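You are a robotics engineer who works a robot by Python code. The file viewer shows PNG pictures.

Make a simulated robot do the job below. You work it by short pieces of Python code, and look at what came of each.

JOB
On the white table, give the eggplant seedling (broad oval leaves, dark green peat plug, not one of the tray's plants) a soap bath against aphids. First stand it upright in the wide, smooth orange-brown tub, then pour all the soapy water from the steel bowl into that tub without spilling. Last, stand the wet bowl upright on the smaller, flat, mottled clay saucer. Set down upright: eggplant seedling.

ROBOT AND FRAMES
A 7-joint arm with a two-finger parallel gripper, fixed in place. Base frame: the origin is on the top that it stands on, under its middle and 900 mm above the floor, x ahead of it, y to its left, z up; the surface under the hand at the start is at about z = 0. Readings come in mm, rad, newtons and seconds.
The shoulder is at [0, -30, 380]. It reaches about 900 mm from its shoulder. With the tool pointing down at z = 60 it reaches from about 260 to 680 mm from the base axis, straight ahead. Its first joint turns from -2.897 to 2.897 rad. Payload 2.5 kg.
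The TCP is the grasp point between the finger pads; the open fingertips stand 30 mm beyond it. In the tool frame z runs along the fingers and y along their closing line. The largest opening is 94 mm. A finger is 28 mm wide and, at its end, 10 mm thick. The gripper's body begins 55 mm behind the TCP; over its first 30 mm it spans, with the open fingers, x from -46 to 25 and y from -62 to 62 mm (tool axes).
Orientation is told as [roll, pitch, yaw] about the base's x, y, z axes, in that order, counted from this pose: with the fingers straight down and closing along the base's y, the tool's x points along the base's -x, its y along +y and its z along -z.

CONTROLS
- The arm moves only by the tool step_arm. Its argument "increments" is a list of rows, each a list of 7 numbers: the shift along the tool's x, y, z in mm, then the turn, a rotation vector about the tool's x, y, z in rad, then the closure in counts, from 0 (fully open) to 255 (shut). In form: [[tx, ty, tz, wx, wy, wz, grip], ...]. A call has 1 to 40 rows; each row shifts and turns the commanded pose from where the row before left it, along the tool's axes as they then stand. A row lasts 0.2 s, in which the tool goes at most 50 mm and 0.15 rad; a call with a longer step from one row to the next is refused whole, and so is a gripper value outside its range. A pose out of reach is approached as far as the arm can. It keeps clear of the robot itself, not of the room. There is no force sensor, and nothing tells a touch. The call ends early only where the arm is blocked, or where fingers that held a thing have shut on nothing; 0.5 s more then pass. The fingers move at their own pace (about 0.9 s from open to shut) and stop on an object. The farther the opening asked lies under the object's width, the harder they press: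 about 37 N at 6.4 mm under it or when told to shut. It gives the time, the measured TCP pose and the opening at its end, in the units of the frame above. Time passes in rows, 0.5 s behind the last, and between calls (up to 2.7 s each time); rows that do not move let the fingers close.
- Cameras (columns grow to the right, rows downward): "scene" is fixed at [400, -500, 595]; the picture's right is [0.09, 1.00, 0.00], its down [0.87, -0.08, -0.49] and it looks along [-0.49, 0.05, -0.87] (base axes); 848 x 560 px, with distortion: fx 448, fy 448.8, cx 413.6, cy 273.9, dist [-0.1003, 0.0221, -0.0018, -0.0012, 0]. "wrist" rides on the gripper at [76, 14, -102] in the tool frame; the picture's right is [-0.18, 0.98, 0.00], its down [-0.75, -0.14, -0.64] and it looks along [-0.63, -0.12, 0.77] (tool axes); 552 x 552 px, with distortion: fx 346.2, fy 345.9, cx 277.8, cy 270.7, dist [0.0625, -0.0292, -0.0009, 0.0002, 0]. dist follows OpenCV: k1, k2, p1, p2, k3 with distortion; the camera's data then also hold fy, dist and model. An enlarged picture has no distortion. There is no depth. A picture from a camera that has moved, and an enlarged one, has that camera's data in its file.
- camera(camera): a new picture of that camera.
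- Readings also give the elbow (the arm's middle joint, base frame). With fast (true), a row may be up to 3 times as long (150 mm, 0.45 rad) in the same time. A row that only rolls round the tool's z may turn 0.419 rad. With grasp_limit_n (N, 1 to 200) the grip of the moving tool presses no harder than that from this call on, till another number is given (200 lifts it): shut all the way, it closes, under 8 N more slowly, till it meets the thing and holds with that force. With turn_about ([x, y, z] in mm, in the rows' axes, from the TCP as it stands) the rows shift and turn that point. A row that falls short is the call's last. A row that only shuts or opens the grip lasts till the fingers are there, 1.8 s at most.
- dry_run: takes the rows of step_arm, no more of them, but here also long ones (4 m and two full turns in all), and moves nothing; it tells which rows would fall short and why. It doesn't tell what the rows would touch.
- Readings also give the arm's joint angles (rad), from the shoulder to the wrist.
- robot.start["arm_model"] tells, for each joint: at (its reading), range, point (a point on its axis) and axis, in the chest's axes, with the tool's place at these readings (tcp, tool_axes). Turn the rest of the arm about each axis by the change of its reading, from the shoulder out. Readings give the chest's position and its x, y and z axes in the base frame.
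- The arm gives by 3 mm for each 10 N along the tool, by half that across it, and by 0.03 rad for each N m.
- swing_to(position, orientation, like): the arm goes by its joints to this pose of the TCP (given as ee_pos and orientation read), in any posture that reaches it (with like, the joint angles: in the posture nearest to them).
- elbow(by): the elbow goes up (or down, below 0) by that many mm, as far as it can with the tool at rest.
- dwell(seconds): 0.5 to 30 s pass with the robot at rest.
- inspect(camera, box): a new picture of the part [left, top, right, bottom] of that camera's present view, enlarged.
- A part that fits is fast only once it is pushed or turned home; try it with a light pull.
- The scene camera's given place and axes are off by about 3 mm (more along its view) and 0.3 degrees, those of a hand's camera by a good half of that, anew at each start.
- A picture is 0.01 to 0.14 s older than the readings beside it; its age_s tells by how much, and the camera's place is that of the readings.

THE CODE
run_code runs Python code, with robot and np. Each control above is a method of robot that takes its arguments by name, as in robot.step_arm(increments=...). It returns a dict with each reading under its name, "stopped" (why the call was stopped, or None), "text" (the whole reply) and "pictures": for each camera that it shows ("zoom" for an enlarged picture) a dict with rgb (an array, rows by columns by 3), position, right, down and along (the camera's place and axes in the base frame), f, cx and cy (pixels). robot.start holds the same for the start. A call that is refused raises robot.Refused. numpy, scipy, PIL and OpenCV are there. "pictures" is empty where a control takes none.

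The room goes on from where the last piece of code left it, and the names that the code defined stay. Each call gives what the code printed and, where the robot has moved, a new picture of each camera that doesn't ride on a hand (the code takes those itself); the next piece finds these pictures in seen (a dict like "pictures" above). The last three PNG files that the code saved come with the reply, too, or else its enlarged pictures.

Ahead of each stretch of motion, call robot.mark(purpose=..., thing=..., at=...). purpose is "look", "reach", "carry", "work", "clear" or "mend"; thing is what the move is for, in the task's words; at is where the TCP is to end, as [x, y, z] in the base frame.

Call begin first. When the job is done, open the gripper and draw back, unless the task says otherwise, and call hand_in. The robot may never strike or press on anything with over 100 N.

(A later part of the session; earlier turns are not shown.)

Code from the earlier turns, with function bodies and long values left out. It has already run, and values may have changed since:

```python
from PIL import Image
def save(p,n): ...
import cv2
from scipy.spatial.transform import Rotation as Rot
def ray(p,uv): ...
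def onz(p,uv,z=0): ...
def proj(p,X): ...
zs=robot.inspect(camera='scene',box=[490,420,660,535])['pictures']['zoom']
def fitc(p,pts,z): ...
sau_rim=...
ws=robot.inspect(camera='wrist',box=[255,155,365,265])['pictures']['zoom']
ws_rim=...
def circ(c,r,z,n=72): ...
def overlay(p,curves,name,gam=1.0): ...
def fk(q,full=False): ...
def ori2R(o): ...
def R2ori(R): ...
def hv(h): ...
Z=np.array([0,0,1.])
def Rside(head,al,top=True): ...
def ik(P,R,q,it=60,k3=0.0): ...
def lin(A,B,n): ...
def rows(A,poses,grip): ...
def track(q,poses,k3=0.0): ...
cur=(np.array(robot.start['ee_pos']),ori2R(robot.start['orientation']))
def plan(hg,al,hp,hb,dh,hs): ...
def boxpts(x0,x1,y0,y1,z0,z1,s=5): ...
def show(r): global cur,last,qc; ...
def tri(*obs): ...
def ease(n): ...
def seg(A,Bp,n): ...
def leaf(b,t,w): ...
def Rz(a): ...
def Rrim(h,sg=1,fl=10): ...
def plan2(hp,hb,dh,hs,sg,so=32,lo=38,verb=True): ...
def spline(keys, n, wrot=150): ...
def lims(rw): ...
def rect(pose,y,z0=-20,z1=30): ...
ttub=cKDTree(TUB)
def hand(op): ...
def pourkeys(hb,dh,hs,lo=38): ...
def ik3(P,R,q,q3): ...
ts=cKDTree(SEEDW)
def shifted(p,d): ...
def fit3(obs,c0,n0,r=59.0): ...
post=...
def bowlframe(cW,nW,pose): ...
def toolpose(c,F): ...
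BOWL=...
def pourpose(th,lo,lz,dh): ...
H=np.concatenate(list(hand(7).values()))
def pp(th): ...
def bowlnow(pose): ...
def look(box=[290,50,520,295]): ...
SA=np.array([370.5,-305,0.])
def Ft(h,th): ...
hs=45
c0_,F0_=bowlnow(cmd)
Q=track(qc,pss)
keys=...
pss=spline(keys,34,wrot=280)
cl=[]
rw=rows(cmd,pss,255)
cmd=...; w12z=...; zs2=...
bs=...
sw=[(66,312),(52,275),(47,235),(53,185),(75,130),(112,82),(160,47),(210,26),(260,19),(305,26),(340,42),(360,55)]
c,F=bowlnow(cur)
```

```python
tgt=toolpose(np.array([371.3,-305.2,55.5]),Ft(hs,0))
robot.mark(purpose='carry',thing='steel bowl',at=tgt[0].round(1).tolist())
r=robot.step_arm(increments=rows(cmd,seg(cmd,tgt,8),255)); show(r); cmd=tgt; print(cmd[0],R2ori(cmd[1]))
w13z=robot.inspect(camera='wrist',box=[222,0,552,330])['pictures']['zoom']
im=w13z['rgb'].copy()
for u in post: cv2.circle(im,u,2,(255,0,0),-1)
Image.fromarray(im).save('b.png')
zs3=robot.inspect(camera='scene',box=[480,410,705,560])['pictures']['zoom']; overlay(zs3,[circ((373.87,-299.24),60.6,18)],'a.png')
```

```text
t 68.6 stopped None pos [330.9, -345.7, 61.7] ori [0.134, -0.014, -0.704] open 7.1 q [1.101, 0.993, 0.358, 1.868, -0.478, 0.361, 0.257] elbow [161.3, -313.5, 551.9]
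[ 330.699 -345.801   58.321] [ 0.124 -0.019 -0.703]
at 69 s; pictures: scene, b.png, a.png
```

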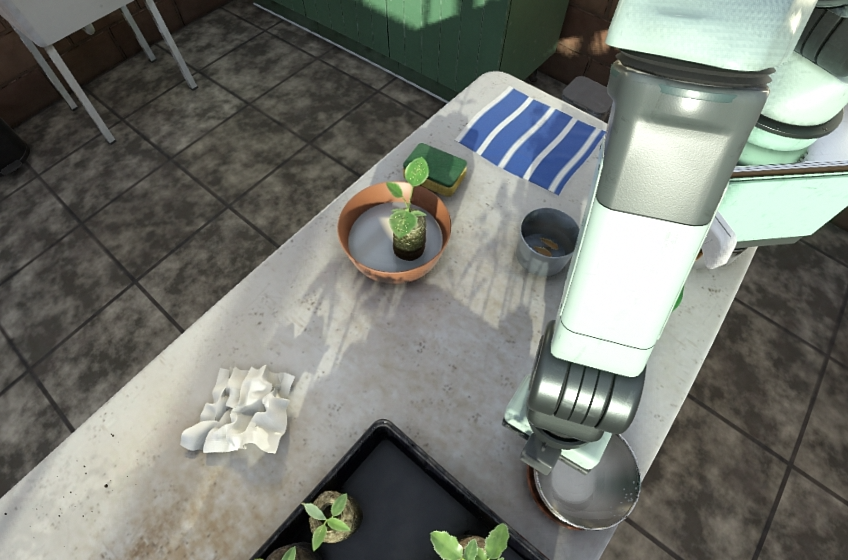

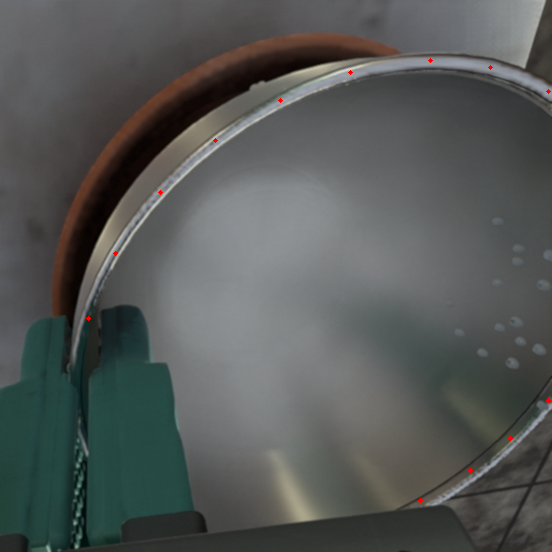

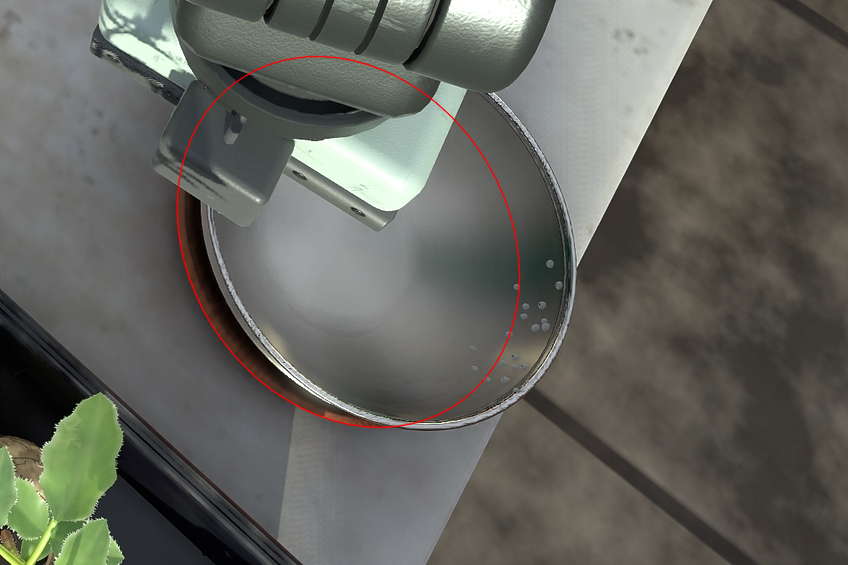

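```python
endp=(cmd[0]+np.array([-75,-25,165]),cmd[1])
psu=spline([cmd,(cmd[0]-55*cmd[1][:,2],cmd[1]),(cmd[0]-110*cmd[1][:,2],cmd[1]),endp],10)
robot.mark(purpose='clear',thing='steel bowl',at=endp[0].round(1).tolist())
r=robot.step_arm(increments=[[0,0,0,0,0,0,160]]); show(r)
if r['opening']>28:
    r=robot.step_arm(increments=rows(cmd,psu,[160]*5+[0]*5)); show(r); cmd=endp
zs4=robot.inspect(camera='scene',box=[480,410,705,560])['pictures']['zoom']; overlay(zs4,[circ((373.87,-299.24),60.6,18),circ((373.87,-299.24),59,57)],'a.png')
zt4=robot.inspect(camera='scene',box=[270,140,530,315])['pictures']['zoom']; save(zt4,'b.png')
W14=robot.camera(camera='wrist')['pictures']['wrist']; save(W14,'w.png')
```

```text
t 69.4 stopped None pos [330.4, -346.4, 57.8] ori [0.122, -0.024, -0.701] open 34.9 q [1.079, 0.997, 0.335, 1.873, -0.487, 0.335, 0.272] elbow [166.5, -311.2, 550.3]
t 71.8 stopped None pos [256.1, -370.4, 223.4] ori [0.123, -0.022, -0.704] open 93.7 q [1.456, 0.609, 0.597, 2.025, -0.346, 0.632, 0.042] elbow [47.3, -260.9, 662.0]
at 72 s; pictures: scene, a.png, b.png, w.png
```

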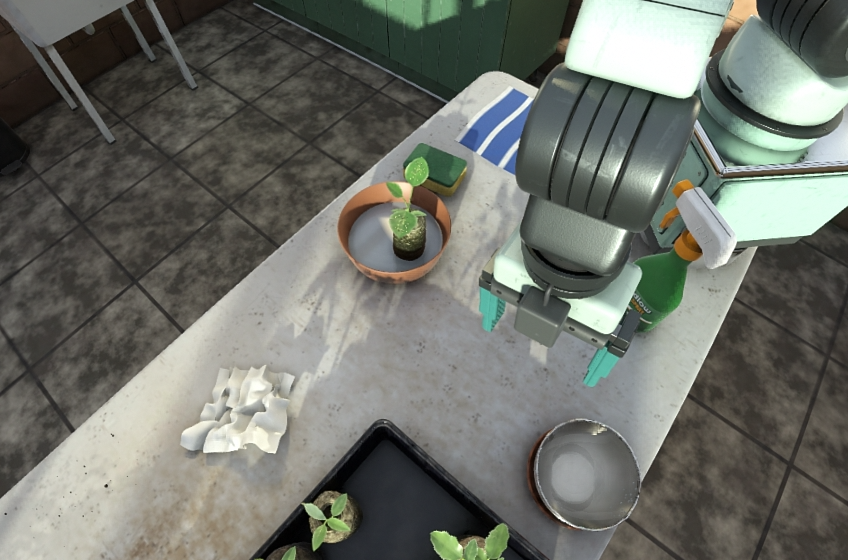

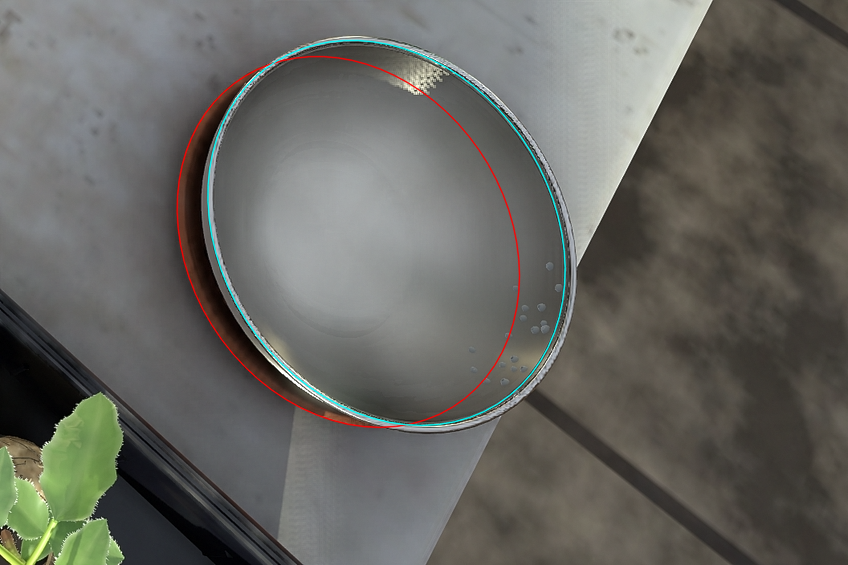

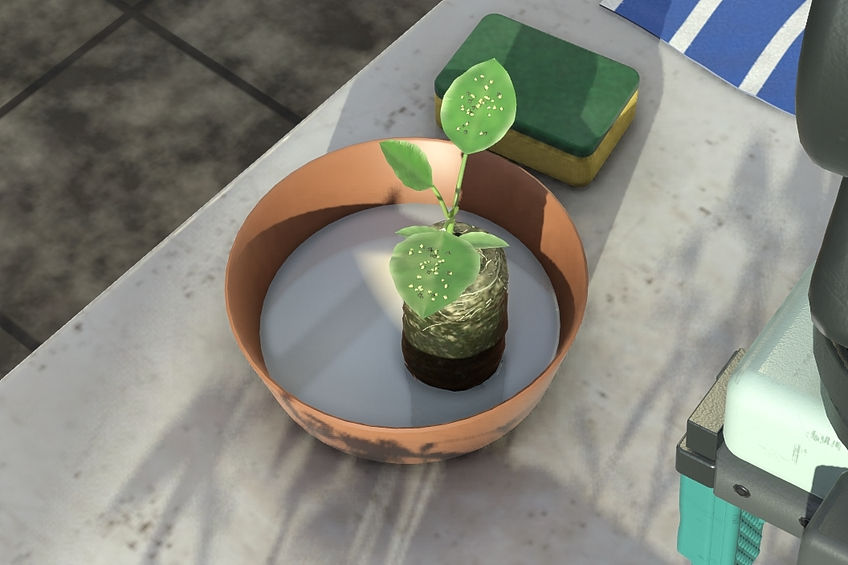

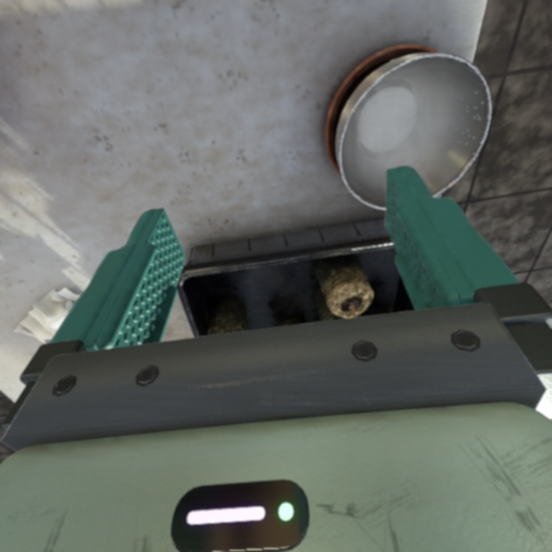

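```python
fin=[(210,200),(216,145),(238,95),(275,60),(320,42),(365,40),(420,53),(475,83),(520,127),(555,187),(572,255),(567,320),(540,380),(495,417),(440,430),(380,422),(320,395),(265,345),(226,277)]
cf,nf,e=fit3([(zs4,fin)],[373,-299,58],Z); print(cf,np.degrees(np.arccos(nf[2])),e)
for z in (57,60): print(fitc(zs4,fin,z))
save(robot.inspect(camera='wrist',box=[310,25,510,225])['pictures']['zoom'],'a.png')
```

```text
[ 374.798 -301.63    67.757] 2.3186900452820423 0.22795976017297576
(array([ 374.524, -297.709]), np.float64(59.946340175969674), np.float64(0.40674182592009495))
(array([ 374.666, -298.837]), np.float64(59.612066903613076), np.float64(0.4044737488238901))
at 72 s; pictures: a.png
```

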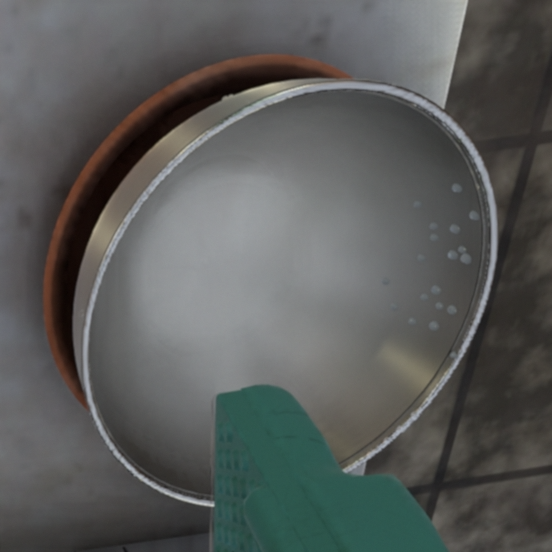

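Request:
hand_in()

```text
Handed in.
```

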